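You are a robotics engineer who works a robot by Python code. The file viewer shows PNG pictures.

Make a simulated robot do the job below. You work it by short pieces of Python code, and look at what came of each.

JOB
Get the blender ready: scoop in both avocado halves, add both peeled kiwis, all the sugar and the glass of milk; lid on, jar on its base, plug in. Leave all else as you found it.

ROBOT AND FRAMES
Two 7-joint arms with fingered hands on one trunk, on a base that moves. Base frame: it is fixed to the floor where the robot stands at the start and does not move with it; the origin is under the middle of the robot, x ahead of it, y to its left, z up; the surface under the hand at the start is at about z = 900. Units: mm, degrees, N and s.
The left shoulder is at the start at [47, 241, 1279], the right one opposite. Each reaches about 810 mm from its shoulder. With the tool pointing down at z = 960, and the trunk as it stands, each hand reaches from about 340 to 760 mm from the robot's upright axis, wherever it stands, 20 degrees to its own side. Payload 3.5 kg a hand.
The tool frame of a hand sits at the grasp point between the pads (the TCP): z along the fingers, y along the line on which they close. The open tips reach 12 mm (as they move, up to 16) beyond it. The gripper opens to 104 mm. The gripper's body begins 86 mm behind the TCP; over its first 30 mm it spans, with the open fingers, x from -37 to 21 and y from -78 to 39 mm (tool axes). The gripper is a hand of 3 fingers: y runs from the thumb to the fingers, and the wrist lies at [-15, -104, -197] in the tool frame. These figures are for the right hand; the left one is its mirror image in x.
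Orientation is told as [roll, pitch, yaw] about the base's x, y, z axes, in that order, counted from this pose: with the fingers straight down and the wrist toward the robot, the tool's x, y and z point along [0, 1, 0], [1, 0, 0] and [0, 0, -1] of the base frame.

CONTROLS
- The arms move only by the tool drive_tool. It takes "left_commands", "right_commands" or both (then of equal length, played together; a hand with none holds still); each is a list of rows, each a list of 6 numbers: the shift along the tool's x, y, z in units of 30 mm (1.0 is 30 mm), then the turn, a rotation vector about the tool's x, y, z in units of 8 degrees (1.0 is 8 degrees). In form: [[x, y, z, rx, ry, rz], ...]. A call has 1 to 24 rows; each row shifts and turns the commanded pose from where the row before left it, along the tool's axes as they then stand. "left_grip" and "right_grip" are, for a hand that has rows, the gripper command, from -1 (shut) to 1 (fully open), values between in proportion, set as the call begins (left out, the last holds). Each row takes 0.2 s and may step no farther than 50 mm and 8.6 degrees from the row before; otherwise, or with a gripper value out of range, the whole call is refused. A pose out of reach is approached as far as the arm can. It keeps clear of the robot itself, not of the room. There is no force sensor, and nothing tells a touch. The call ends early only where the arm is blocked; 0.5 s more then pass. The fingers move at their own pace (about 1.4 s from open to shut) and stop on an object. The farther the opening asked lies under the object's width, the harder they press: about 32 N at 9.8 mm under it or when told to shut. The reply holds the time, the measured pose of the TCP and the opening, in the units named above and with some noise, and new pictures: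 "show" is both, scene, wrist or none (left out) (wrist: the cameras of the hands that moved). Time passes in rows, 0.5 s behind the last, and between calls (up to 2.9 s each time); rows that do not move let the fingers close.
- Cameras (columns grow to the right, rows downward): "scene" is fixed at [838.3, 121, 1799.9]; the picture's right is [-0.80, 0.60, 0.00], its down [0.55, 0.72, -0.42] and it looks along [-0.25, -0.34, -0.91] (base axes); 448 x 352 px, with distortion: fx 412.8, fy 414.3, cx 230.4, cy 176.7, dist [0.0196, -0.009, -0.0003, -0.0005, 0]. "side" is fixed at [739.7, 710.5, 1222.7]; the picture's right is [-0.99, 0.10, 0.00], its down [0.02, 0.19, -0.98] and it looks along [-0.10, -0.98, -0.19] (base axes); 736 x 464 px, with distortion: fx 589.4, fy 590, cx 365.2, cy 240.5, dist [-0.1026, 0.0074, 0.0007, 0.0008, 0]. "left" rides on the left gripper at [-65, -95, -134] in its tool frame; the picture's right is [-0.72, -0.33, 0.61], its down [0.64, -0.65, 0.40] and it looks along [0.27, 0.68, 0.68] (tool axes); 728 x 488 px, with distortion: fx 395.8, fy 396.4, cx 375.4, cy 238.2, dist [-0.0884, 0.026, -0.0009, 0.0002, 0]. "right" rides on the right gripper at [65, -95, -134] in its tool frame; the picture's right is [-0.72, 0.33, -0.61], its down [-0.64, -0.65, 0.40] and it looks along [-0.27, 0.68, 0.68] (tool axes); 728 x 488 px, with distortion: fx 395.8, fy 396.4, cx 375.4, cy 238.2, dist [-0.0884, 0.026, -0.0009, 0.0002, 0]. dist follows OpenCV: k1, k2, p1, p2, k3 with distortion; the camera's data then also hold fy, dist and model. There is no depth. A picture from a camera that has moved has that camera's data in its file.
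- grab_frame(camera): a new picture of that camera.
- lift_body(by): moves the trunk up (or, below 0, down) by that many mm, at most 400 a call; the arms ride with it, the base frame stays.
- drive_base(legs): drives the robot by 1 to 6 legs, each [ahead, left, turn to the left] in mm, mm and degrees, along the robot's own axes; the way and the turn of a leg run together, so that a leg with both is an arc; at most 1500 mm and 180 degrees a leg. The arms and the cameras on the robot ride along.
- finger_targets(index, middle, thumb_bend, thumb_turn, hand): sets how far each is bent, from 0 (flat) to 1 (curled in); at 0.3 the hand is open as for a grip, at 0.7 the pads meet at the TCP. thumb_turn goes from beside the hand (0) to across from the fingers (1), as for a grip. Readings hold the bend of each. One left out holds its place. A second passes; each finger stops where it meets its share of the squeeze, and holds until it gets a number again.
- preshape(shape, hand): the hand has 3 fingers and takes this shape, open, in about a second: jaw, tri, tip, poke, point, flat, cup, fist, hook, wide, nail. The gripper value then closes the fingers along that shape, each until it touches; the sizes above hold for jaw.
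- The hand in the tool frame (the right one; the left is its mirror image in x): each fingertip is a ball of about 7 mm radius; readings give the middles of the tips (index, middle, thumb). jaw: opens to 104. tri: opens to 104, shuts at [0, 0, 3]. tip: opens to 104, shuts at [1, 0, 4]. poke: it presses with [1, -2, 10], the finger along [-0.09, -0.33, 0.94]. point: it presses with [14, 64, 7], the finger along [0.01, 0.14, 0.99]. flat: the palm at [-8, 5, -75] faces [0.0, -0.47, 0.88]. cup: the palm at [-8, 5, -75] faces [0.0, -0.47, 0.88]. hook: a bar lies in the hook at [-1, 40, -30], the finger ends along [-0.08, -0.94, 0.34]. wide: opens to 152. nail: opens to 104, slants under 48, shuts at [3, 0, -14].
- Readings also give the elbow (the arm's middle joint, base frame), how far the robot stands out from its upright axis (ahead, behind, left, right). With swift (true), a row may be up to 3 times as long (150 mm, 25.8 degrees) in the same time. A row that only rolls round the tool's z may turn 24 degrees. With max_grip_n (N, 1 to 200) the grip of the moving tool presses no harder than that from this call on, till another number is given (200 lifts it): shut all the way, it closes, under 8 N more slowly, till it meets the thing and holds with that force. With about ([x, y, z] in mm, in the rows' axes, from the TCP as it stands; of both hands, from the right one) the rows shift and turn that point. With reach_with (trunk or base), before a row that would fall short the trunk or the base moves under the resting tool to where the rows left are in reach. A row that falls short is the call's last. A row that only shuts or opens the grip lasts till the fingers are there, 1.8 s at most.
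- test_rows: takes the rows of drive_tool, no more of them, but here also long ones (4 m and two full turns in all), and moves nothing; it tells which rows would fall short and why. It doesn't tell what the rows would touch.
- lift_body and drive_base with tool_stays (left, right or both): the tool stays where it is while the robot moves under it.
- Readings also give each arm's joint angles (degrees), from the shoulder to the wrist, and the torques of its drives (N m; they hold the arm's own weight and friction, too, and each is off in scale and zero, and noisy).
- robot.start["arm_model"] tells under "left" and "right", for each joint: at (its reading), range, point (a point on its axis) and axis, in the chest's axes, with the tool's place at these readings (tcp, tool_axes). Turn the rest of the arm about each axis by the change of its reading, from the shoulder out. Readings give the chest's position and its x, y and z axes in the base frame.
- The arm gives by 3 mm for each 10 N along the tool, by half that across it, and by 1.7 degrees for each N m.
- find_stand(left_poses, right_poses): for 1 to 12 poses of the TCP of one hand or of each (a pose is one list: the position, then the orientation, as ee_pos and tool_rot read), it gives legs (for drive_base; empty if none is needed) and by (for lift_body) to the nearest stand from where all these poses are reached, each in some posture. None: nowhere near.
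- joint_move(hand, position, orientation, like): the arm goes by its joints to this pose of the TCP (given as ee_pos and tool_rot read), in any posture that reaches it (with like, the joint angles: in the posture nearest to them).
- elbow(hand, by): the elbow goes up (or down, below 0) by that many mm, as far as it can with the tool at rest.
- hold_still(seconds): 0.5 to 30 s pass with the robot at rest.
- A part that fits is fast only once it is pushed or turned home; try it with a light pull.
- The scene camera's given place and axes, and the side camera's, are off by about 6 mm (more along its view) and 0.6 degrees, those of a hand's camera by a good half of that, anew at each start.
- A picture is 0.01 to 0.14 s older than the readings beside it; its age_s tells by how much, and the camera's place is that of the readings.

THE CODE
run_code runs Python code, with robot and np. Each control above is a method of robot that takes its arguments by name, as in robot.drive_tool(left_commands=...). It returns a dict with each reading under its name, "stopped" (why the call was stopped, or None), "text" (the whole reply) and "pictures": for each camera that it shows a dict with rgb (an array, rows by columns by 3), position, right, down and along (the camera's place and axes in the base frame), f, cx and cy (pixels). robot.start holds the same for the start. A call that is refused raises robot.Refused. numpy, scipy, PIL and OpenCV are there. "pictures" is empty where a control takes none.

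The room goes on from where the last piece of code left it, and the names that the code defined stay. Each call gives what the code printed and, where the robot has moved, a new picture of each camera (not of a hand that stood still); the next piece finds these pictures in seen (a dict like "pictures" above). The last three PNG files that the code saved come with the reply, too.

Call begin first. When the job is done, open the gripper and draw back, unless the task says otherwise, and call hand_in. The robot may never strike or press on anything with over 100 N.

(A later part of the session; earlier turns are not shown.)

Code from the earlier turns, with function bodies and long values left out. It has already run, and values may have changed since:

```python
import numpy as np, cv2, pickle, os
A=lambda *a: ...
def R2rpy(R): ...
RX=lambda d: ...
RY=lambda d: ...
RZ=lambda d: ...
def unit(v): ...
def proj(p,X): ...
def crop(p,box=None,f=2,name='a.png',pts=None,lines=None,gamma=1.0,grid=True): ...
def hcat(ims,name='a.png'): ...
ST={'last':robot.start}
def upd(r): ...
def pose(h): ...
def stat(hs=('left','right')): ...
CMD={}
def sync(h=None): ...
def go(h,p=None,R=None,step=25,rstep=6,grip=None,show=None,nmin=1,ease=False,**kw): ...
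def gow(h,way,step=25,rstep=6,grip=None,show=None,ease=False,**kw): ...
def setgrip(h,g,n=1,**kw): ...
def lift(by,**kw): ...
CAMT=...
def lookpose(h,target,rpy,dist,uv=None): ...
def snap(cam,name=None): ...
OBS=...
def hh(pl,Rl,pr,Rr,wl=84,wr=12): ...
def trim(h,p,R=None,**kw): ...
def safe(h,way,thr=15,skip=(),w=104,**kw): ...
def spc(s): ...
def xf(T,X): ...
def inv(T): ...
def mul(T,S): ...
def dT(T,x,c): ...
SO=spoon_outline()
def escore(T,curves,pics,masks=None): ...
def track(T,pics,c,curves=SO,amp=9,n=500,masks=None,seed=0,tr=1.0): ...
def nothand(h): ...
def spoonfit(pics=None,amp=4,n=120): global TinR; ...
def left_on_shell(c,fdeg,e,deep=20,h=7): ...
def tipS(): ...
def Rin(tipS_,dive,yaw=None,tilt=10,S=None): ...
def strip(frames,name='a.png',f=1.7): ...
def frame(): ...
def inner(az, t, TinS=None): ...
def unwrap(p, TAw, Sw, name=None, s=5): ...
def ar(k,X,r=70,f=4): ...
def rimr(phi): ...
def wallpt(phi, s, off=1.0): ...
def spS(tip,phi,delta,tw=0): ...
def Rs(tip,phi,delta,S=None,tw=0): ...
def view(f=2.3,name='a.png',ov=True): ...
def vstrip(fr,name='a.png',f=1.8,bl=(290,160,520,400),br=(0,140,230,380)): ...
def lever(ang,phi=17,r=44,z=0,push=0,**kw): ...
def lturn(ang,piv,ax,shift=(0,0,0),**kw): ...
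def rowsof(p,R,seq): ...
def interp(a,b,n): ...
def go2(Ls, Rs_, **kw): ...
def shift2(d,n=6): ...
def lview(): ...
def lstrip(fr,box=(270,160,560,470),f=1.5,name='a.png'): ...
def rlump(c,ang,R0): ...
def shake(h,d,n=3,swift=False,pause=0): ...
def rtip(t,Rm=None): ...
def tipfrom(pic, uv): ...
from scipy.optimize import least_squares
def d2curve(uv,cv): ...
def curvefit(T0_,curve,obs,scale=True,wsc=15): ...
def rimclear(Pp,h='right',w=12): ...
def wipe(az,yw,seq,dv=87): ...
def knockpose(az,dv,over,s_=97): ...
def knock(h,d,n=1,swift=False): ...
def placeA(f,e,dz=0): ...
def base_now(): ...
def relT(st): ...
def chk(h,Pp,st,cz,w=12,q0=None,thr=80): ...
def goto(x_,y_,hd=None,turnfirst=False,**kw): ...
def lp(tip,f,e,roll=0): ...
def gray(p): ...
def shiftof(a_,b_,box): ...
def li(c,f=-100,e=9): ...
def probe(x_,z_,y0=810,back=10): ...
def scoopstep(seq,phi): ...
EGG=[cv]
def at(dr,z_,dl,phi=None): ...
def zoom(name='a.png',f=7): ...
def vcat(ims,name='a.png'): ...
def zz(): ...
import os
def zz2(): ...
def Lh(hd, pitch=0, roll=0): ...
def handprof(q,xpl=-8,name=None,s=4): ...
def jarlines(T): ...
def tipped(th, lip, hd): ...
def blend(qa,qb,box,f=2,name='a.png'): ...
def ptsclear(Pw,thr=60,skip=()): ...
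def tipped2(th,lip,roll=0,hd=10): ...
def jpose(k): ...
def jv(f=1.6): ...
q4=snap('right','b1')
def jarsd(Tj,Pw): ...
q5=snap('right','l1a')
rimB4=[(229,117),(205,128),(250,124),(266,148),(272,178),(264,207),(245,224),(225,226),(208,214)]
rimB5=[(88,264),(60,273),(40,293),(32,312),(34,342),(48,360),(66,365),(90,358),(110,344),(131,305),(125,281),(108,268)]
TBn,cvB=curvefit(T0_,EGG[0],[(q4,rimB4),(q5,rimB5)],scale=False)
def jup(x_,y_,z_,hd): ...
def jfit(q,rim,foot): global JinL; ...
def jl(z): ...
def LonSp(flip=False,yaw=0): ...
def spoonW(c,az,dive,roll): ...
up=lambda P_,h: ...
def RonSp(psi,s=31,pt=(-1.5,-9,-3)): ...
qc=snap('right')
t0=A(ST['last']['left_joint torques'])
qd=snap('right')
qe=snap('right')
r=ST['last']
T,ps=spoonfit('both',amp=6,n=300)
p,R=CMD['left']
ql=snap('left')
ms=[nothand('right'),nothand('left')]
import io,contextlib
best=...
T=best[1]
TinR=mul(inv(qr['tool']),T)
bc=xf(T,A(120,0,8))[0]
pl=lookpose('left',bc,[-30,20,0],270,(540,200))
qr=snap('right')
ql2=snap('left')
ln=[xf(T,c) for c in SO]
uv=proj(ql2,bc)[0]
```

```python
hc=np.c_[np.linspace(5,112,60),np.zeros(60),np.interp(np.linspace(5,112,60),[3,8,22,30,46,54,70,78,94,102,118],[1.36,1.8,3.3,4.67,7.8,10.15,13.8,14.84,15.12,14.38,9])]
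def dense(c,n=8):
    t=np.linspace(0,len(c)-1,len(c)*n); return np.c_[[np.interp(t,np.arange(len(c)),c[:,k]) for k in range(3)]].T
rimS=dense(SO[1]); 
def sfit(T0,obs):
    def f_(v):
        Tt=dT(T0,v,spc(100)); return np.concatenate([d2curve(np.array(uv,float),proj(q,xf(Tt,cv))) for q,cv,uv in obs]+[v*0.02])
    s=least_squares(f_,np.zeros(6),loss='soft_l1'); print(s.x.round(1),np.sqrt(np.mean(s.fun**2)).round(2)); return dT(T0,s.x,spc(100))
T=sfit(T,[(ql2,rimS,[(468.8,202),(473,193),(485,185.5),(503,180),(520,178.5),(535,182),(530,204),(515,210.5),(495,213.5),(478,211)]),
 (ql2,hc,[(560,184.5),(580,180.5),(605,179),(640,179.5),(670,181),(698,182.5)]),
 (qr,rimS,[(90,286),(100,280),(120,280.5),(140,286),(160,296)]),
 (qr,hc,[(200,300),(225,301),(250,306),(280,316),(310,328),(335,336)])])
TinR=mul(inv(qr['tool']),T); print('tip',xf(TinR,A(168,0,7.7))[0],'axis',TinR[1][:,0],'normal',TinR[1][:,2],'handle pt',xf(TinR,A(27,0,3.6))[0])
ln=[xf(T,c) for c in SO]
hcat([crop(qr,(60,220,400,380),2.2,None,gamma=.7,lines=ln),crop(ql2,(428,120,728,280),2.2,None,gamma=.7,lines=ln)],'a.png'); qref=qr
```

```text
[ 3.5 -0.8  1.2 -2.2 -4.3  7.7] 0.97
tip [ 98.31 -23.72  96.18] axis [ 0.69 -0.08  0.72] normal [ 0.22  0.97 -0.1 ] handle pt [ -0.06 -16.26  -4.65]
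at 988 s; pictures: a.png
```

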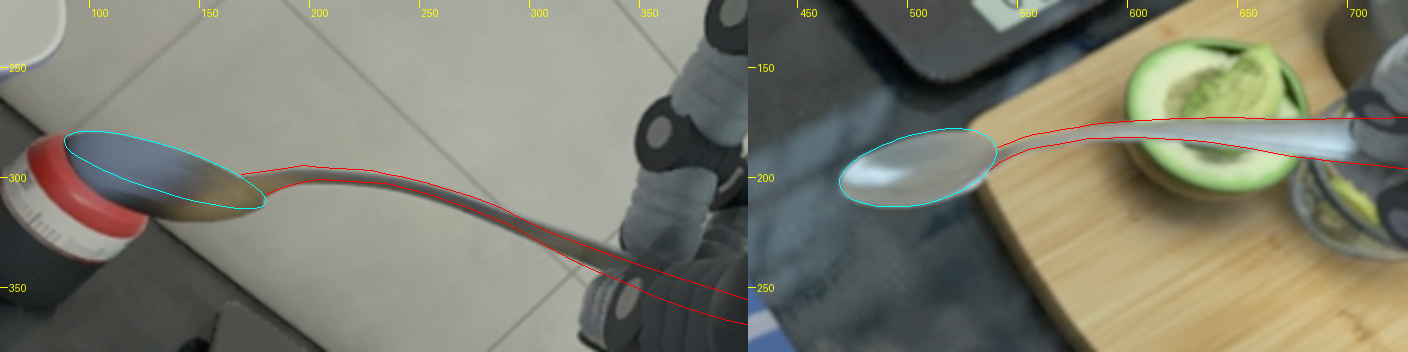

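```python
def Rsp(tip,az,dive,roll=0):
    R=RZ(az)@RY(dive)@RX(roll); return mul((A(tip)-R@A(168,0,7.7),R),inv(TinR))
stH=base_now(); czH=ST['last']['chest position'][2]
for az in (30,50,70):
  for dv in (70,85):
    pr=Rsp((620,560,1150),az,dv); print(az,dv,pr[0].round(),R2rpy(pr[1]).round(),chk('right',pr,stH,czH,w=5))
def Ltop(c,f,e): return (A(c),left_on_shell((0,0,0),f,e)[1])
for st_ in ((60,640,7),):
  for f in (-72,-90,-110,-30,0):
    for e in (60,80):
        print(f,e,chk('left',Ltop((612,678,965),f,e),st_,1300,w=50,q0=A(50,30,-60,90,40,-60,60)))
```

```text
30 70 [ 591.  536. 1284.] [-39. -24.  16.] ([55, 24, -17, 128, -5, -112, -7], 0.0, {})
30 85 [ 623.  554. 1289.] [-43. -10.  17.] ([62, 3, -9, 111, -24, -112, -35], 0.0, {})
50 70 [ 601.  527. 1284.] [-39. -24.  36.] ([50, 41, -9, 129, 28, -94, -6], 0.0, {})
50 85 [ 625.  555. 1289.] [-43. -10.  37.] ([64, 29, -18, 116, 21, -107, -19], 0.0, {})
70 70 [ 614.  523. 1284.] [-39. -24.  56.] ([47, 63, -11, 120, 60, -64, -15], 0.0, {})
70 85 [ 626.  557. 1289.] [-43. -10.  57.] ([63, 44, -18, 115, 49, -89, -25], 0.0, {})
-72 60 ([48, 13, -60, 89, 16, -64, 84], 0.1, {'counter': (46, 'hand8'), 'kbowl': (-2, 'hand11'), 'avoB': (-29, 'hand8'), 'jar': (67, 'hand11'), 'jarh': (62, 'hand8')})
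-72 80 ([58, 5, -67, 79, 17, -81, 78], 0.0, {'counter': (47, 'hand8'), 'kbowl': (-2, 'hand11'), 'avoB': (-28, 'hand8'), 'jar': (27, 'hand12'), 'jarh': (63, 'hand8')})
-90 60 ([52, 17, -61, 83, 37, -52, 60], 0.0, {'counter': (46, 'hand8'), 'kbowl': (6, 'hand11'), 'avoB': (-29, 'hand8'), 'jar': (73, 'hand8'), 'jarh': (52, 'hand8')})
-90 80 ([60, 10, -68, 80, 28, -69, 61], 0.0, {'counter': (47, 'hand8'), 'kbowl': (6, 'hand11'), 'avoB': (-28, 'hand8'), 'jar': (58, 'hand12'), 'jarh': (52, 'hand6')})
-110 60 ([59, 16, -63, 70, 68, -47, 22], 0.0, {'counter': (46, 'hand8'), 'kbowl': (16, 'hand11'), 'avoB': (-29, 'hand8'), 'jar': (62, 'hand8'), 'jarh': (43, 'hand7')})
-110 80 ([62, 13, -69, 76, 45, -58, 36], 0.0, {'counter': (47, 'hand8'), 'kbowl': (17, 'hand11'), 'avoB': (-28, 'hand8'), 'jar': (63, 'hand8'), 'jarh': (36, 'hand6')})
-30 60 ([46, -5, -60, 78, -11, -93, 119], 0.0, {'counter': (46, 'hand8'), 'kbowl': (-6, 'hand10'), 'avoB': (-29, 'hand8'), 'jar': (13, 'hand12'), 'jarh': (68, 'hand11')})
-30 80 ([59, -13, -63, 57, 4, -101, 109], 0.0, {'counter': (47, 'hand8'), 'kbowl': (-2, 'hand11'), 'avoB': (-28, 'hand8'), 'jar': (0, 'hand12'), 'jarh': (48, 'hand12')})
0 60 ([55, -21, -61, 49, -10, -104, 144], 0.1, {'counter': (46, 'hand8'), 'kbowl': (-6, 'hand10'), 'avoB': (-29, 'hand8'), 'jar': (6, 'hand12'), 'jarh': (47, 'hand12')})
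0 80 ([74, -21, -82, 33, 36, -102, 141], 24.0, {'counter': (47, 'hand8'), 'kbowl': (4, 'hand10'), 'avoB': (-28, 'hand8'), 'jar': (-7, 'hand1'), 'jarh': (10, 'hand12')})
at 988 s; pictures: none, as the robot has not moved
```

```python
pr=Rsp((640,540,1160),50,75); PRK=mul(inv(relT(stH)),pr)
safe('right',[(CMD['right'][0]+A(10,-70,90),CMD['right'][1]),pr],thr=20,w=5,step=20,rstep=4,ease=True)
pl=lookpose('left',A(612,680,955),left_on_shell((0,0,0),-90,60)[1],300,(500,250)); print(pl[0])
st2=(55,690,7); Mv=mul(relT(stH),inv(relT(st2)))
safe('left',[up(mul(Mv,pl),40)],thr=15,w=40)
goto(*st2); sync('left'); sync('right')
safe('left',[pl],thr=15,w=40)
qa=snap('left','B_a')
pl2=lookpose('left',A(612,680,955),left_on_shell((0,0,0),-100,25)[1],260,(520,250)); print(pl2[0],chk('left',pl2,base_now(),1300,w=40))
safe('left',[pl2],thr=15,w=40)
qb=snap('left','B_b')
def cr(q,c,hw=70,f=5,name=None,**kw):
    uv=proj(q,A(c))[0]; return crop(q,(int(uv[0]-hw),int(uv[1]-hw),int(uv[0]+hw),int(uv[1]+hw)),f,name,**kw)
ln=[xf(TBn,EGG[0])]
hcat([cr(qa,TBn[0],75,4.6,lines=ln),cr(qb,TBn[0],85,4.06,lines=ln)],'a.png')
```

```text
right at [ 628.4  514.5 1298.4] [-40.1 -19.6  35.8] w 2.1 err [-0.71 -1.84  1.29] [ 0.38 -0.17 -0.16]
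[ 546.29  780.13 1034.24]
left at [ 530.3  883.2 1075.3] [-30.2   0.1   0.3] w 39.0 err [-0.65  2.24  1.06] [-0.2  0.1 -0.1]
base [59.5, 691.8, 7.4]
left at [ 546.7  780.2 1033.4] [-30.   -0.1   0.1] w 39.0 err [ 0.41  0.07 -0.84] [ 0.  -0.1  0.1]
[592.78 790.65 939.61] ([46, 23, -56, 58, 125, -39, -15], 0.0, {'counter': (22, 'hand8'), 'avoB': (41, 'hand8')})
left at [593.5 789.8 939.6] [-65.   -0.1 -10.3] w 39.0 err [ 0.72 -0.85 -0.01] [-0.02 -0.1  -0.3 ]
at 1001 s; pictures: scene, right, left, side, a.png
```

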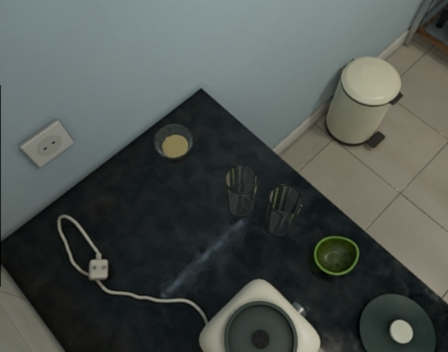

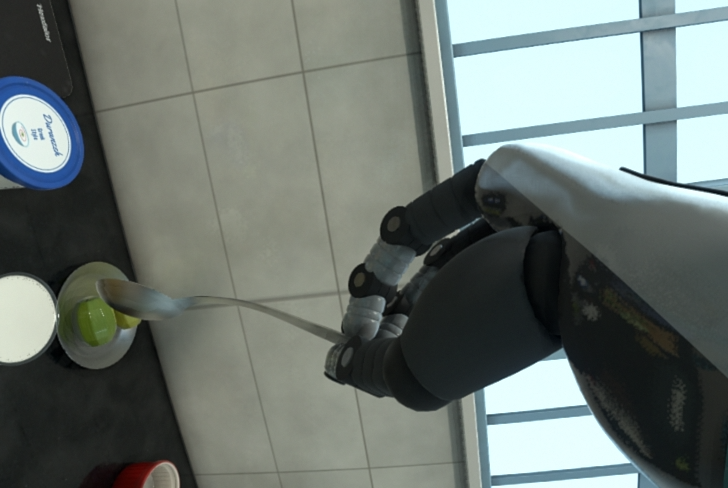

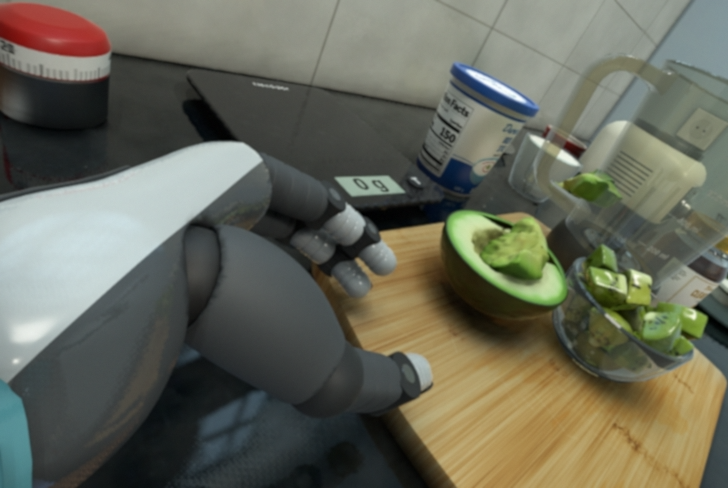

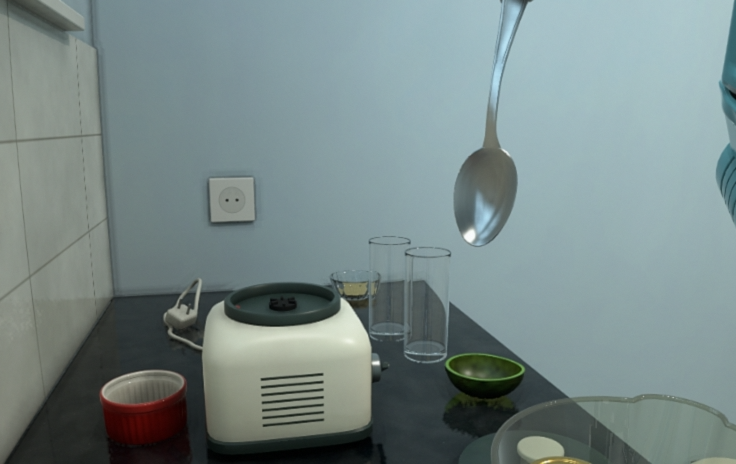

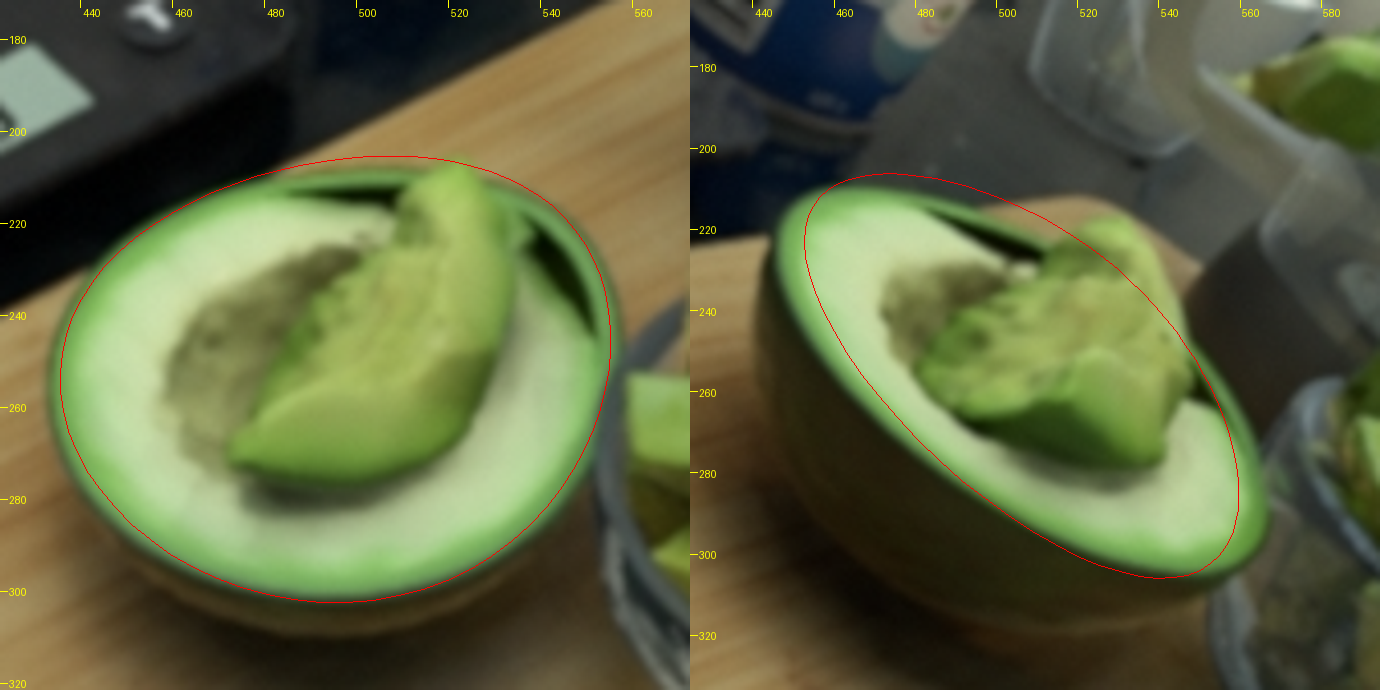

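```python
rimA=[(433,255),(437,237),(452,221),(475,211),(500,208),(540,217),(552,232),(557,250),(552,272),(535,292),(510,301),(485,302),(458,293),(440,276)]
rimBb=[(446,223),(452,212),(466,209.5),(490,214),(510,223),(558,262),(567,282),(563,298),(548,305),(525,300),(495,283),(468,258),(452,238)]
TBn,cvB=curvefit(TBn,EGG[0],[(qa,rimA),(qb,rimBb),(q5,rimB5),(q4,rimB4)],wsc=3); print(TBn[0],TBn[1]); EGG=[cvB]+list(EGG[1:])
OBS['avoB']=(TBn[0][0],TBn[0][1],48,975)
r=ST['last']; print(r['right_fingertips'],r['right_bend'])
qr=snap('right'); ln=[xf(TBn,cvB)]
vcat([hcat([cr(qa,TBn[0],75,3.6,lines=ln),cr(qb,TBn[0],85,3.17,lines=ln)],'/tmp/x.png'),blend(qref,qr,(60,200,460,420),2.7,None)]); os.remove('/tmp/x.png')
```

```text
rms 1.03 scale [1.01 1.07]
[614.78 681.02 951.47] [[ 0.32  0.95 -0.01]
 [-0.95  0.32 -0.03]
 [-0.02  0.01  1.  ]]
[[4.8, -9.1, -9.4], [-9.6, -8.8, -8.2], [-1.4, -19.2, 4.0]] [0.78, 0.77, 0.63, 1.0]
at 1001 s; pictures: a.png
```

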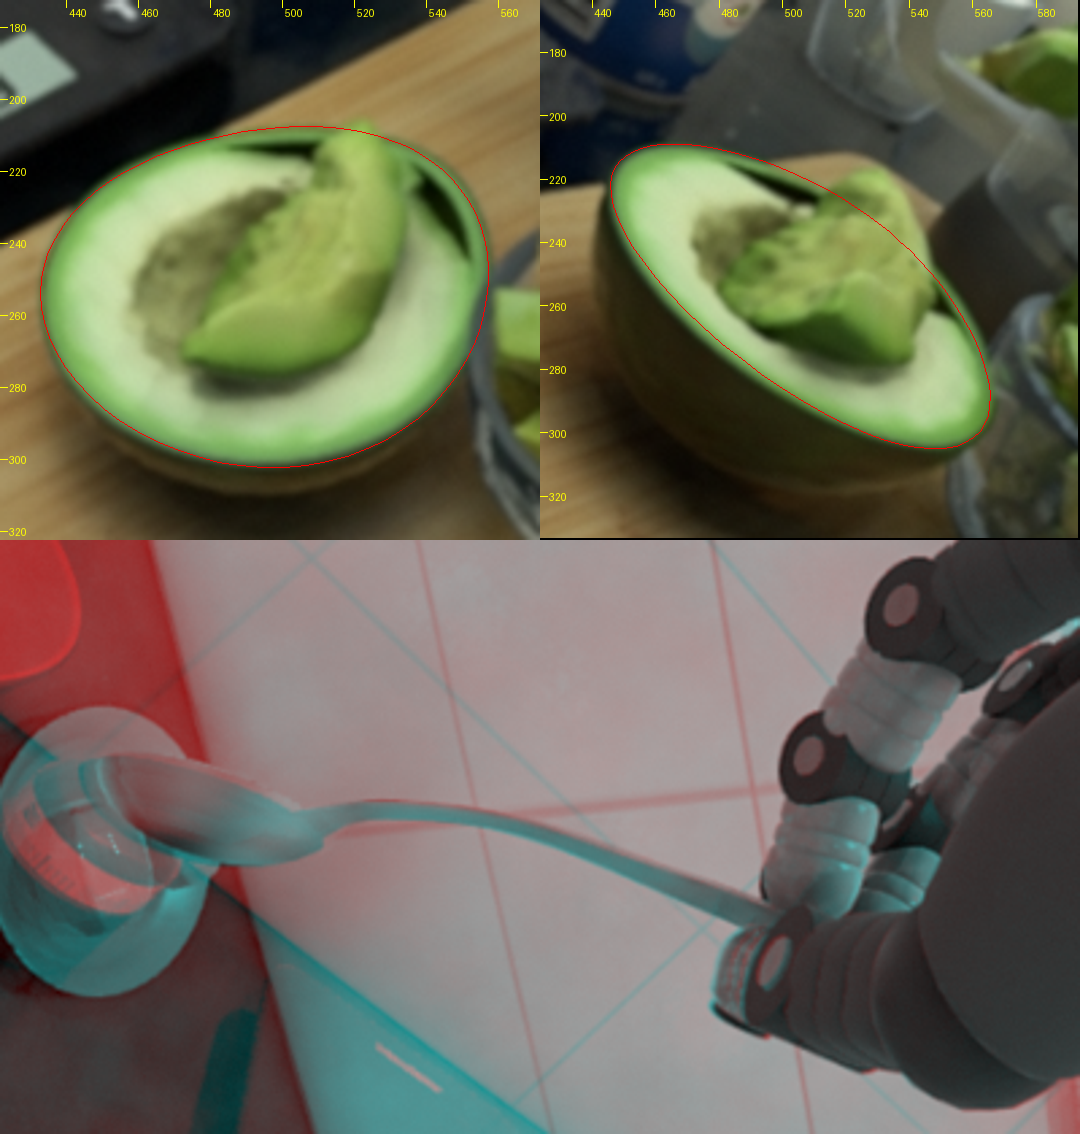

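```python
G=left_on_shell(TBn[0],-112,24,deep=7,h=8); pre=(G[0]-G[1][:,2]*60+A(0,0,0),G[1])
print(G[0],chk('left',G,base_now(),1300,w=104),chk('left',pre,base_now(),1300,w=104))
go('left',CMD['left'][0]+A(0,10,35),CMD['left'][1]); setgrip('left',1,1,max_grip_n=9)
safe('left',[pre],thr=3,w=104,skip=('avoB',))
go('left',G[0]-G[1][:,2]*25,G[1],step=10); trim('left',G[0]-G[1][:,2]*25); G=(CMD['left'][0]+G[1][:,2]*25,G[1])
qa=snap('left')
go('left',*G,step=6); qb=snap('left'); r=ST['last']; print(r['left_joint torques'])
ln=[xf(TBn,cvB)]
hcat([crop(qa,(230,170,600,488),1.9,None,lines=ln,gamma=.8),crop(qb,(230,170,600,488),1.9,None,lines=ln,gamma=.8)],'a.png')
```

```text
[612.16 674.53 943.47] ([56, -4, -44, 22, 114, -56, -27], 7.9, {'counter': (25, 'hand8'), 'kbowl': (17, 'hand11'), 'avoB': (-11, 'hand5'), 'jar': (55, 'hand8'), 'jarh': (19, 'hand8')}) ([59, 3, -52, 25, 122, -58, -25], 11.0, {'counter': (50, 'hand8'), 'kbowl': (70, 'hand11'), 'avoB': (12, 'hand8'), 'jarh': (69, 'hand8')})
left at [594.7 799.1 976.8] [-65.2   0.  -10. ] w 39.0 err [ 1.92 -1.55  2.19] [-0.2   0.03 -0.  ]
left at [594.5 799.1 976.7] [-65.2   0.  -10. ] w 95.1 err [ 1.72 -1.55  2.09] [-0.2   0.03 -0.  ]
Traceback (most recent call last):
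  File "code251", line 5, in <module>
    safe('left',[pre],thr=3,w=104,skip=('avoB',))
    ~~~~^^^^^^^^^^^^^^^^^^^^^^^^^^^^^^^^^^^^^^^^^
  File "code44", line 10, in safe
    if bad or worst>3: raise RuntimeError('unsafe %s ikerr %.1f q %s'%(bad,worst,np.round(q)))
                       ^^^^^^^^^^^^^^^^^^^^^^^^^^^^^^^^^^^^^^^^^^^^^^^^^^^^^^^^^^^^^^^^^^^^^^^
RuntimeError: unsafe {} ikerr 18.3 q [ 65.  -5. -51.   6. 126. -64. -34.]
at 1007 s; pictures: scene, left, side
```

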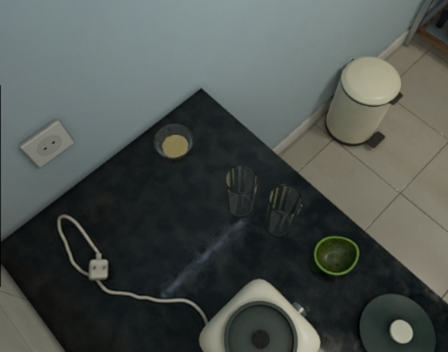

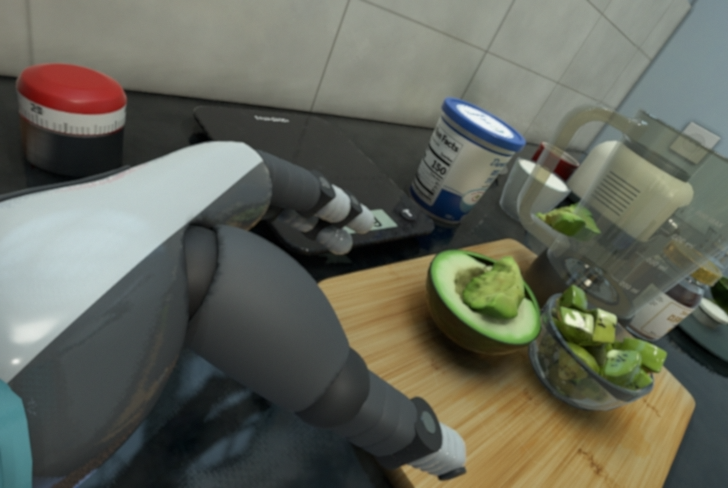

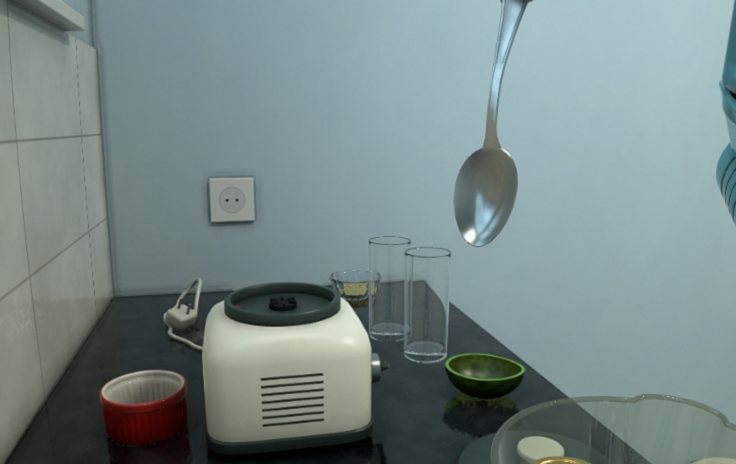

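```python
lift(-45,tool_stays='both'); sync('left'); sync('right')
r=robot.drive_base(legs=[[22,0,0]],tool_stays='both'); upd(r); sync('left'); sync('right'); stat()
st=base_now(); cz=ST['last']['chest position'][2]
print(chk('left',G,st,cz,w=104),chk('left',pre,st,cz,w=104))
safe('left',[pre],thr=3,w=104,skip=('avoB',))
go('left',G[0]-G[1][:,2]*25,G[1],step=10); trim('left',G[0]-G[1][:,2]*25); G=(CMD['left'][0]+G[1][:,2]*25,G[1])
qa=snap('left')
go('left',*G,step=6); qb=snap('left'); r=ST['last']; print(r['left_joint torques'],r['left_gripper_width'])
ln=[xf(TBn,cvB)]
hcat([crop(qa,(230,170,600,488),1.9,None,lines=ln,gamma=.8),crop(qb,(230,170,600,488),1.9,None,lines=ln,gamma=.8)],'a.png')
```

```text
left [594.2, 798.9, 976.9] [-65.2, 0.1, -10.0] w 95.1 q [51.6, 36.1, -61.6, 82.1, 116.7, -31.7, 7.9] elb [276.4, 1122.9, 1084.6]
right [641.7, 414.8, 1298.6] [-40.3, -19.4, 35.7] w 2.0 q [65.3, 38.3, -7.6, 121.9, 32.5, -105.4, -14.8] elb [405.2, 310.6, 1162.4]
t 1012.0 base [77.6, 696.8, 7.1] chest [111.5, 699.5, 1257.5]
([55, 10, -61, 53, 120, -43, -8], 0.0, {'counter': (25, 'hand8'), 'kbowl': (17, 'hand11'), 'avoB': (-11, 'hand5'), 'jar': (55, 'hand8'), 'jarh': (19, 'hand8')}) ([59, 14, -59, 50, 122, -50, -9], 0.0, {'counter': (50, 'hand8'), 'kbowl': (70, 'hand11'), 'avoB': (12, 'hand8'), 'jarh': (69, 'hand8')})
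left at [630.6 725.6 967.7] [-66.2  -0.1 -22.1] w 95.1 err [-2.09  0.25 -0.18] [-0.22 -0.02 -0.1 ]
left at [619.5 694.7 953.9] [-66.   -0.2 -22. ] w 95.1 err [-1.21 -1.    0.26] [-0.07 -0.19  0.  ]
left at [621.1 696.9 953. ] [-66.1  -0.2 -21.9] w 95.1 err [-0.83  0.19 -0.38] [-0.17 -0.15  0.1 ]
left at [613.6 675.6 942.3] [-66.1  -0.2 -21.9] w 95.1 err [ 0.23  0.07 -0.92] [-0.17 -0.15  0.1 ]
[13.86, -1.12, 3.81, 4.18, 0.57, 0.15, -0.04] 95.1
at 1017 s; pictures: scene, left, side, a.png
```

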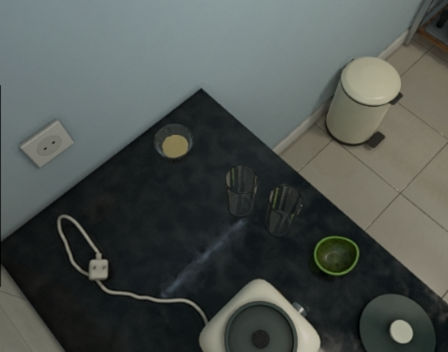

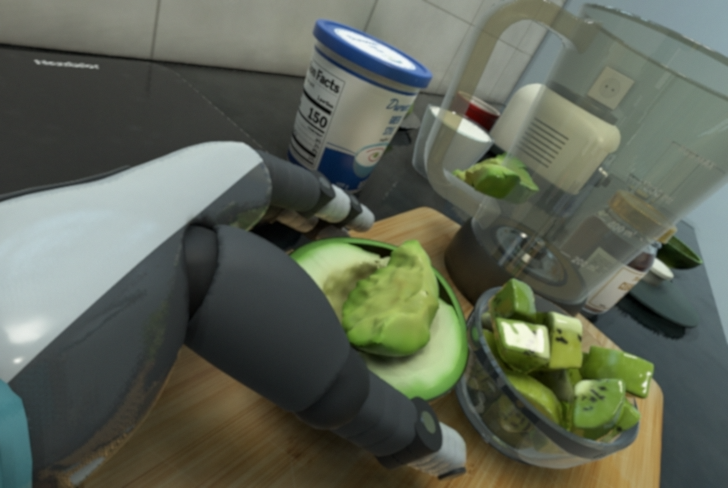

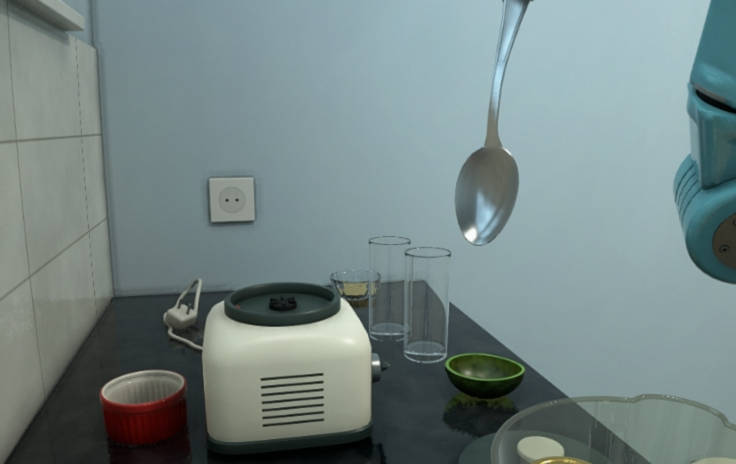

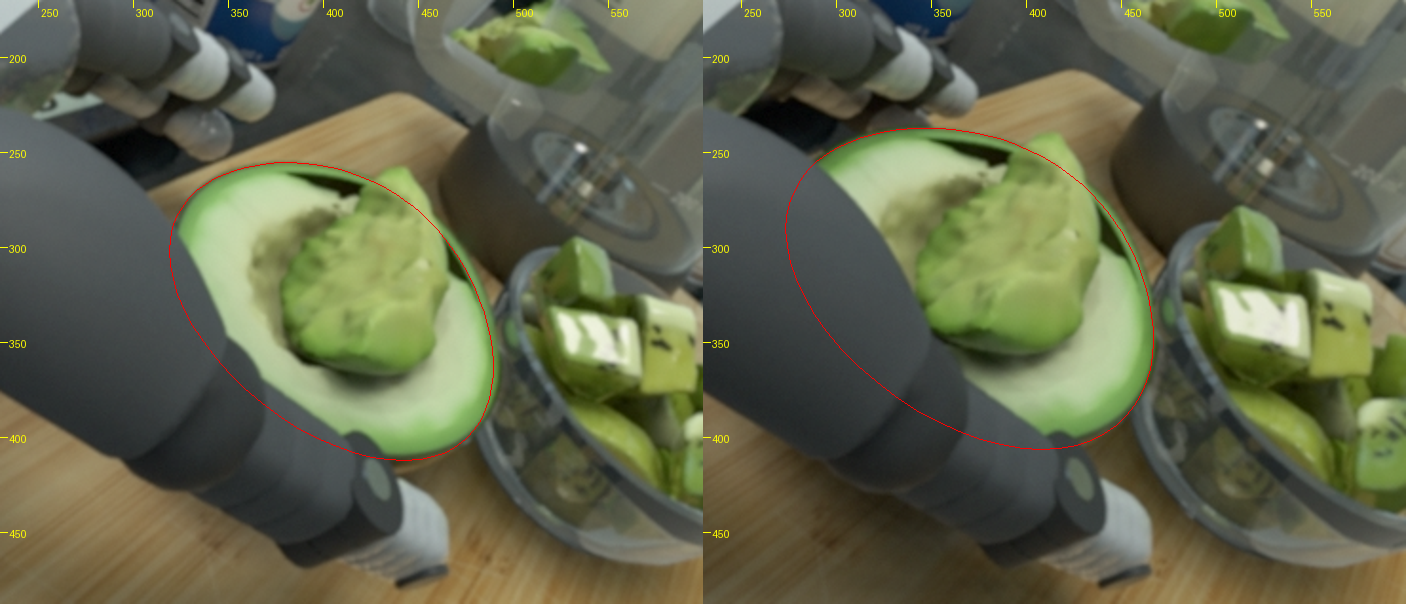

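```python
setgrip('left',-1,3,max_grip_n=9); r=ST['last']; print(r['left_gripper_width'],r['left_fingertips'])
qa=snap('left')
p,R=CMD['left']; go('left',p+A(3,8,7),R,step=4); r=ST['last']; print(r['left_gripper_width'])
qb=snap('left')
hcat([crop(qa,(230,170,600,488),1.9,None,lines=ln,gamma=.8),blend(qa,qb,(230,170,600,488),1.9,None)],'a.png')
```

```text
left at [613.4 675.7 942.2] [-66.1  -0.2 -22.1] w 77.8 err [ 0.03  0.17 -1.02] [-0.17 -0.15 -0.1 ]
77.8 [[-9.3, 46.9, 3.7], [8.8, 42.5, 4.3], [0.1, -48.8, 3.1]]
left at [616.  683.2 950.1] [-66.1  -0.2 -21.9] w 74.3 err [-0.37 -0.33 -0.12] [-0.17 -0.15  0.1 ]
74.3
at 1021 s; pictures: scene, left, side, a.png
```

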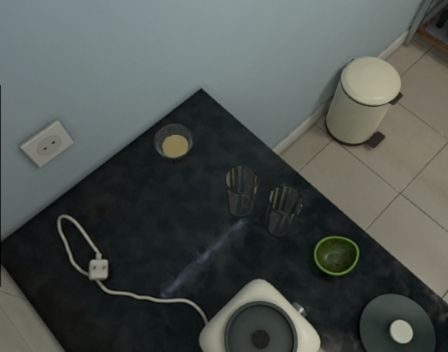

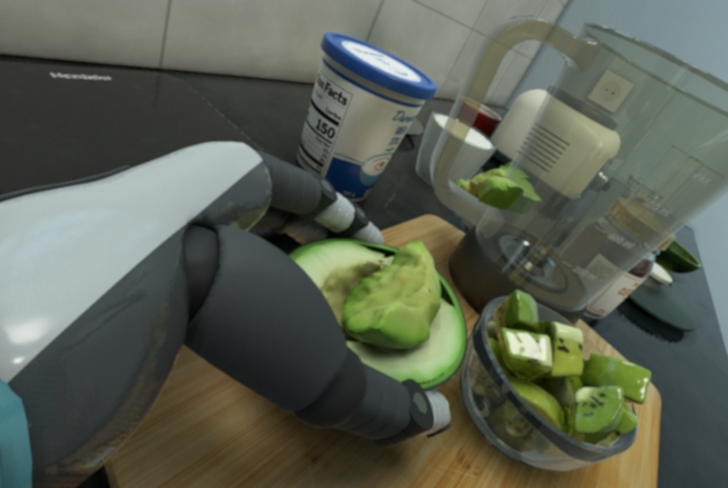

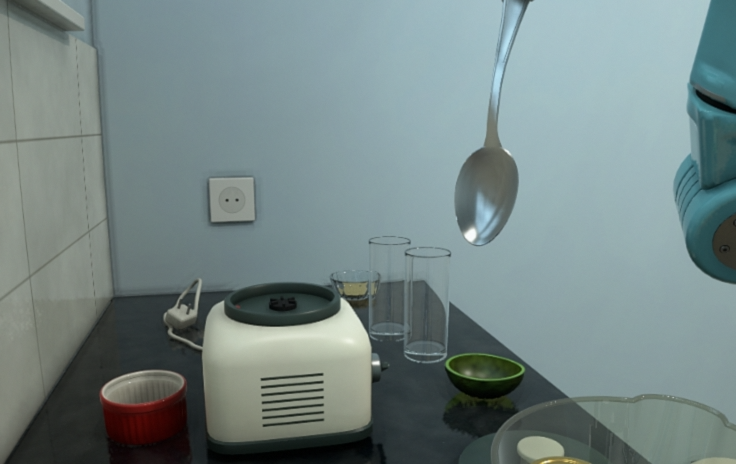

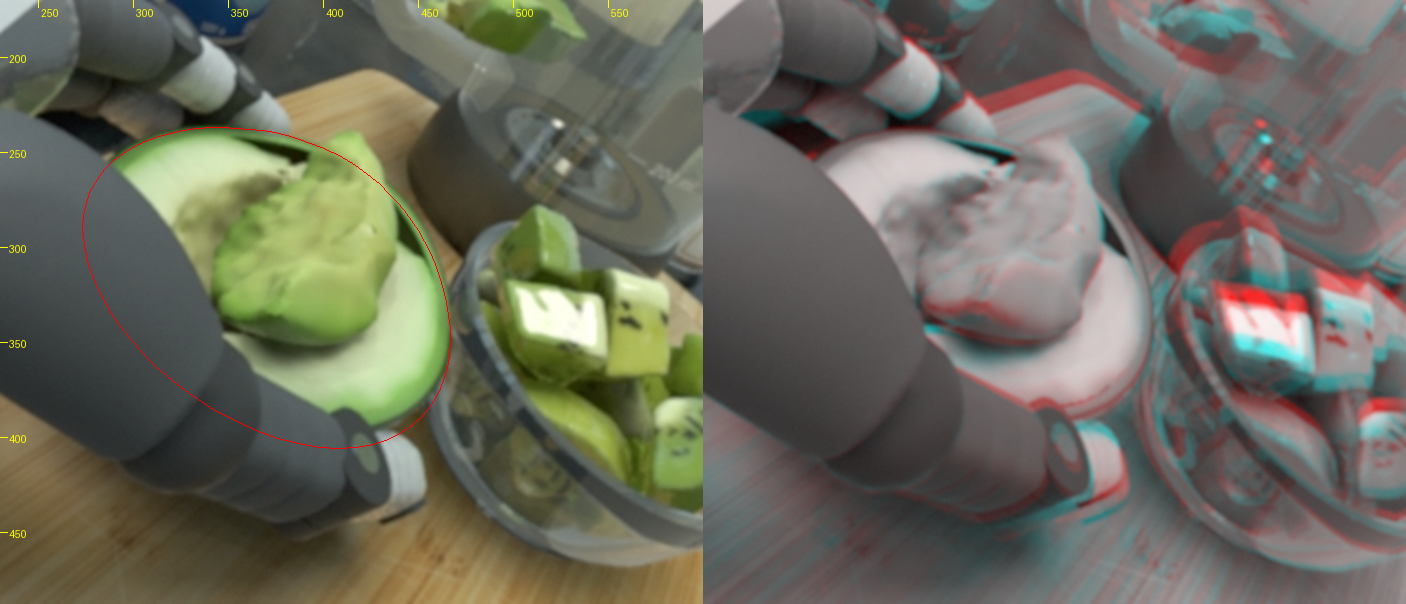

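```python
p,R=CMD['left']; BinL=mul(inv(qa['tool']),TBn)
tgt=mul((A(525,731,951.5),RZ(-6)@TBn[1]),inv(BinL))
gow('left',[(p+A(0,35,3),R),(tgt[0]+A(0,0,9),tgt[1]),(tgt[0]+A(0,0,0.5),tgt[1])],step=10,rstep=3,ease=True)
for w in (84,92,104): setgrip('left',w/52-1,1)
p,R=CMD['left']; go('left',p-R[:,2]*70+A(0,0,5),R,step=12)
qa=snap('left')
pre=left_on_shell(A(525,731,951.5),-78,22,deep=14,h=9); pre=(pre[0]-pre[1][:,2]*85,pre[1])
go('left',*pre,step=15,rstep=4); qb=snap('left')
TB1=(A(525,731,951.5),RZ(-6)@TBn[1]); ln=[xf(TB1,cvB)]
hcat([cr(qa,TB1[0],95,3.6,lines=ln),cr(qb,TB1[0],95,3.6,lines=ln)],'a.png')
```

```text
left at [523.2 729.1 943.4] [-66.   -0.1 -28. ] w 74.0 err [ 0.38  1.45 -0.08] [ 0.11  0.03 -0.03]
left at [523.3 729.  943.9] [-66.   -0.1 -27.9] w 86.6 err [0.48 1.35 0.42] [0.11 0.03 0.07]
left at [523.3 729.2 943.7] [-66.    0.  -27.9] w 93.5 err [0.48 1.55 0.22] [0.16 0.12 0.07]
left at [523.3 729.1 943.7] [-66.    0.  -27.9] w 102.5 err [0.48 1.45 0.22] [0.16 0.12 0.07]
left at [553.1 785.7 977.2] [-66.    0.  -27.9] w 97.8 err [0.35 1.49 0.34] [0.16 0.12 0.07]
left at [511.6 795.  975.1] [-67.6  -0.1  11.9] w 97.8 err [0.07 0.61 0.76] [ 0.41 -0.02 -0.1 ]
at 1033 s; pictures: scene, left, side, a.png
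```

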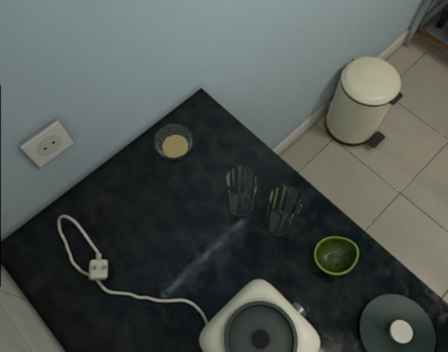

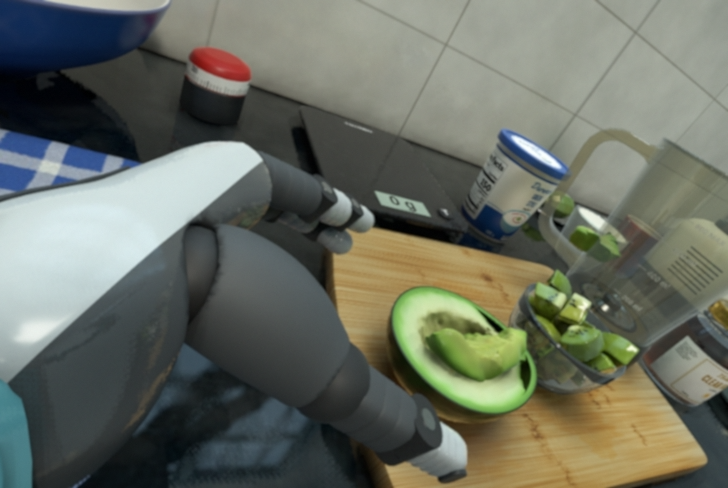

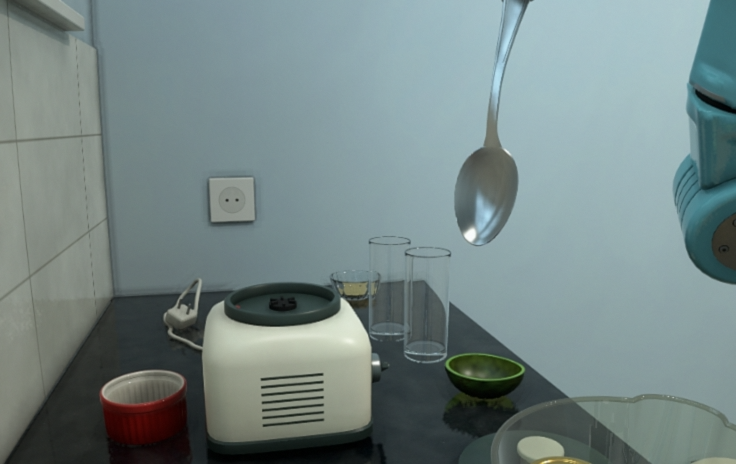

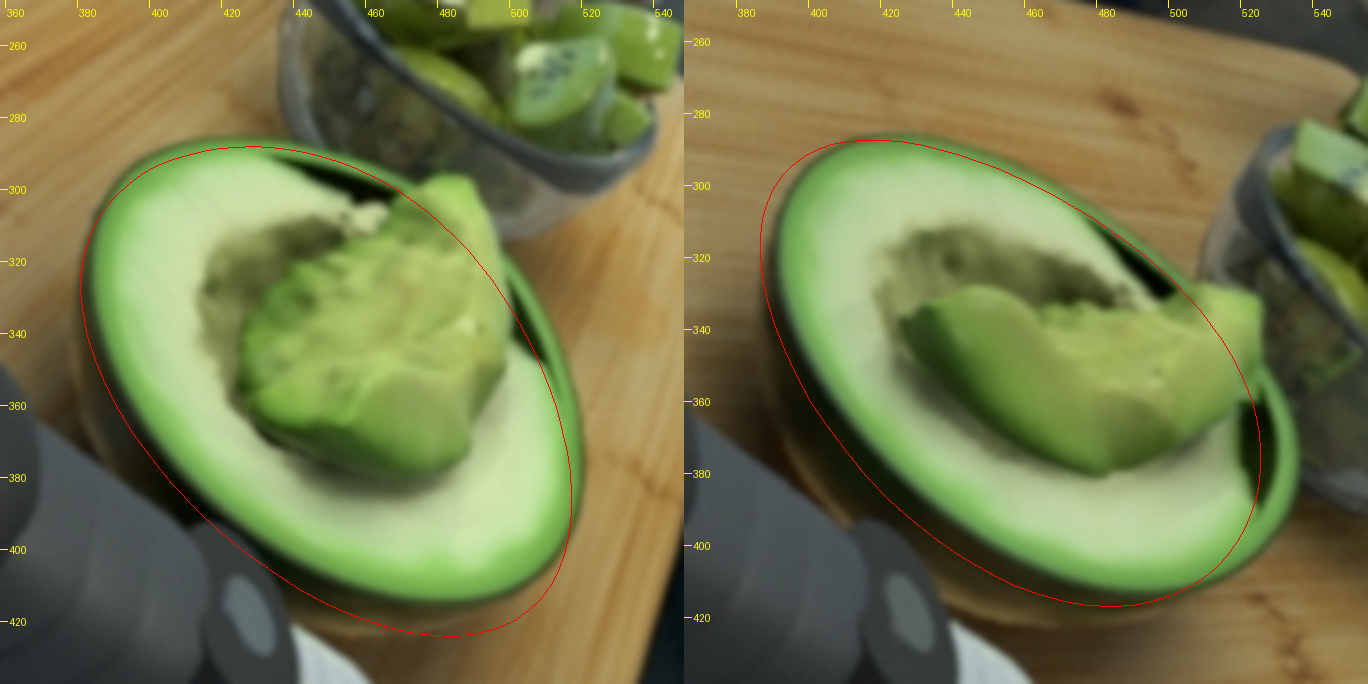

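```python
r1=[(381,320),(388,298),(405,287),(425,285),(450,290),(472,299),(508,338),(518,362),(519,385),(508,405),(485,415),(460,412),(430,396),(403,368),(387,342)]
r2=[(390,312),(396,295),(412,286),(435,287),(460,295),(485,309),(528,352),(536,375),(530,396),(515,408),(490,413),(462,406),(435,387),(410,358),(395,332)]
TB1,cv1=curvefit(TB1,cvB,[(qa,r1),(qb,r2)],wsc=6); print(TB1[0],TB1[1]); pd=np.degrees(np.arctan2(TB1[1][1,0],TB1[1][0,0])); print(pd)
OBS['avoB']=(TB1[0][0],TB1[0][1],48,975)
G=left_on_shell(TB1[0],pd,20,deep=13,h=8.5)
go('left',G[0]-G[1][:,2]*60,G[1],step=12,rstep=3); trim('left',G[0]-G[1][:,2]*60); G=(CMD['left'][0]+G[1][:,2]*60,G[1])
go('left',*G,step=8); qa=snap('left'); r=ST['last']; print(r['left_joint torques'])
setgrip('left',-1,3,max_grip_n=10); r=ST['last']; print(r['left_gripper_width'],r['left_fingertips']); qb=snap('left')
ln=[xf(TB1,cv1)]
hcat([crop(qa,(230,170,600,488),1.9,None,lines=ln,gamma=.8),crop(qb,(230,170,600,488),1.9,None,lines=ln,gamma=.8)],'a.png')
```

```text
rms 0.79 scale [1.05 1.01]
[526.55 726.04 951.84] [[ 0.04  1.    0.  ]
 [-1.    0.04 -0.05]
 [-0.05 -0.    1.  ]]
-87.90660314736138
left at [523.9 768.4 963.7] [-70.1  -0.1   2. ] w 97.8 err [-1.07 -0.99 -0.16] [-0.1  -0.1  -0.09]
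left at [525.1 769.5 965. ] [-70.1  -0.1   2. ] w 97.8 err [-0.94 -0.89  0.97] [-0.1  -0.1  -0.09]
left at [527.1 715.1 943.8] [-70.   -0.1   2. ] w 97.8 err [-1.    1.06  0.29] [ 0.   -0.1  -0.09]
[8.43, 0.67, 4.76, 4.92, -0.09, 0.83, -0.05]
left at [526.8 715.2 944. ] [-70.   -0.1   2. ] w 71.9 err [-1.3   1.16  0.49] [ 0.   -0.1  -0.09]
71.9 [[-8.6, 43.1, 4.1], [8.9, 40.3, 4.2], [0.6, -43.5, 3.3]]
at 1041 s; pictures: scene, left, side, a.png
```

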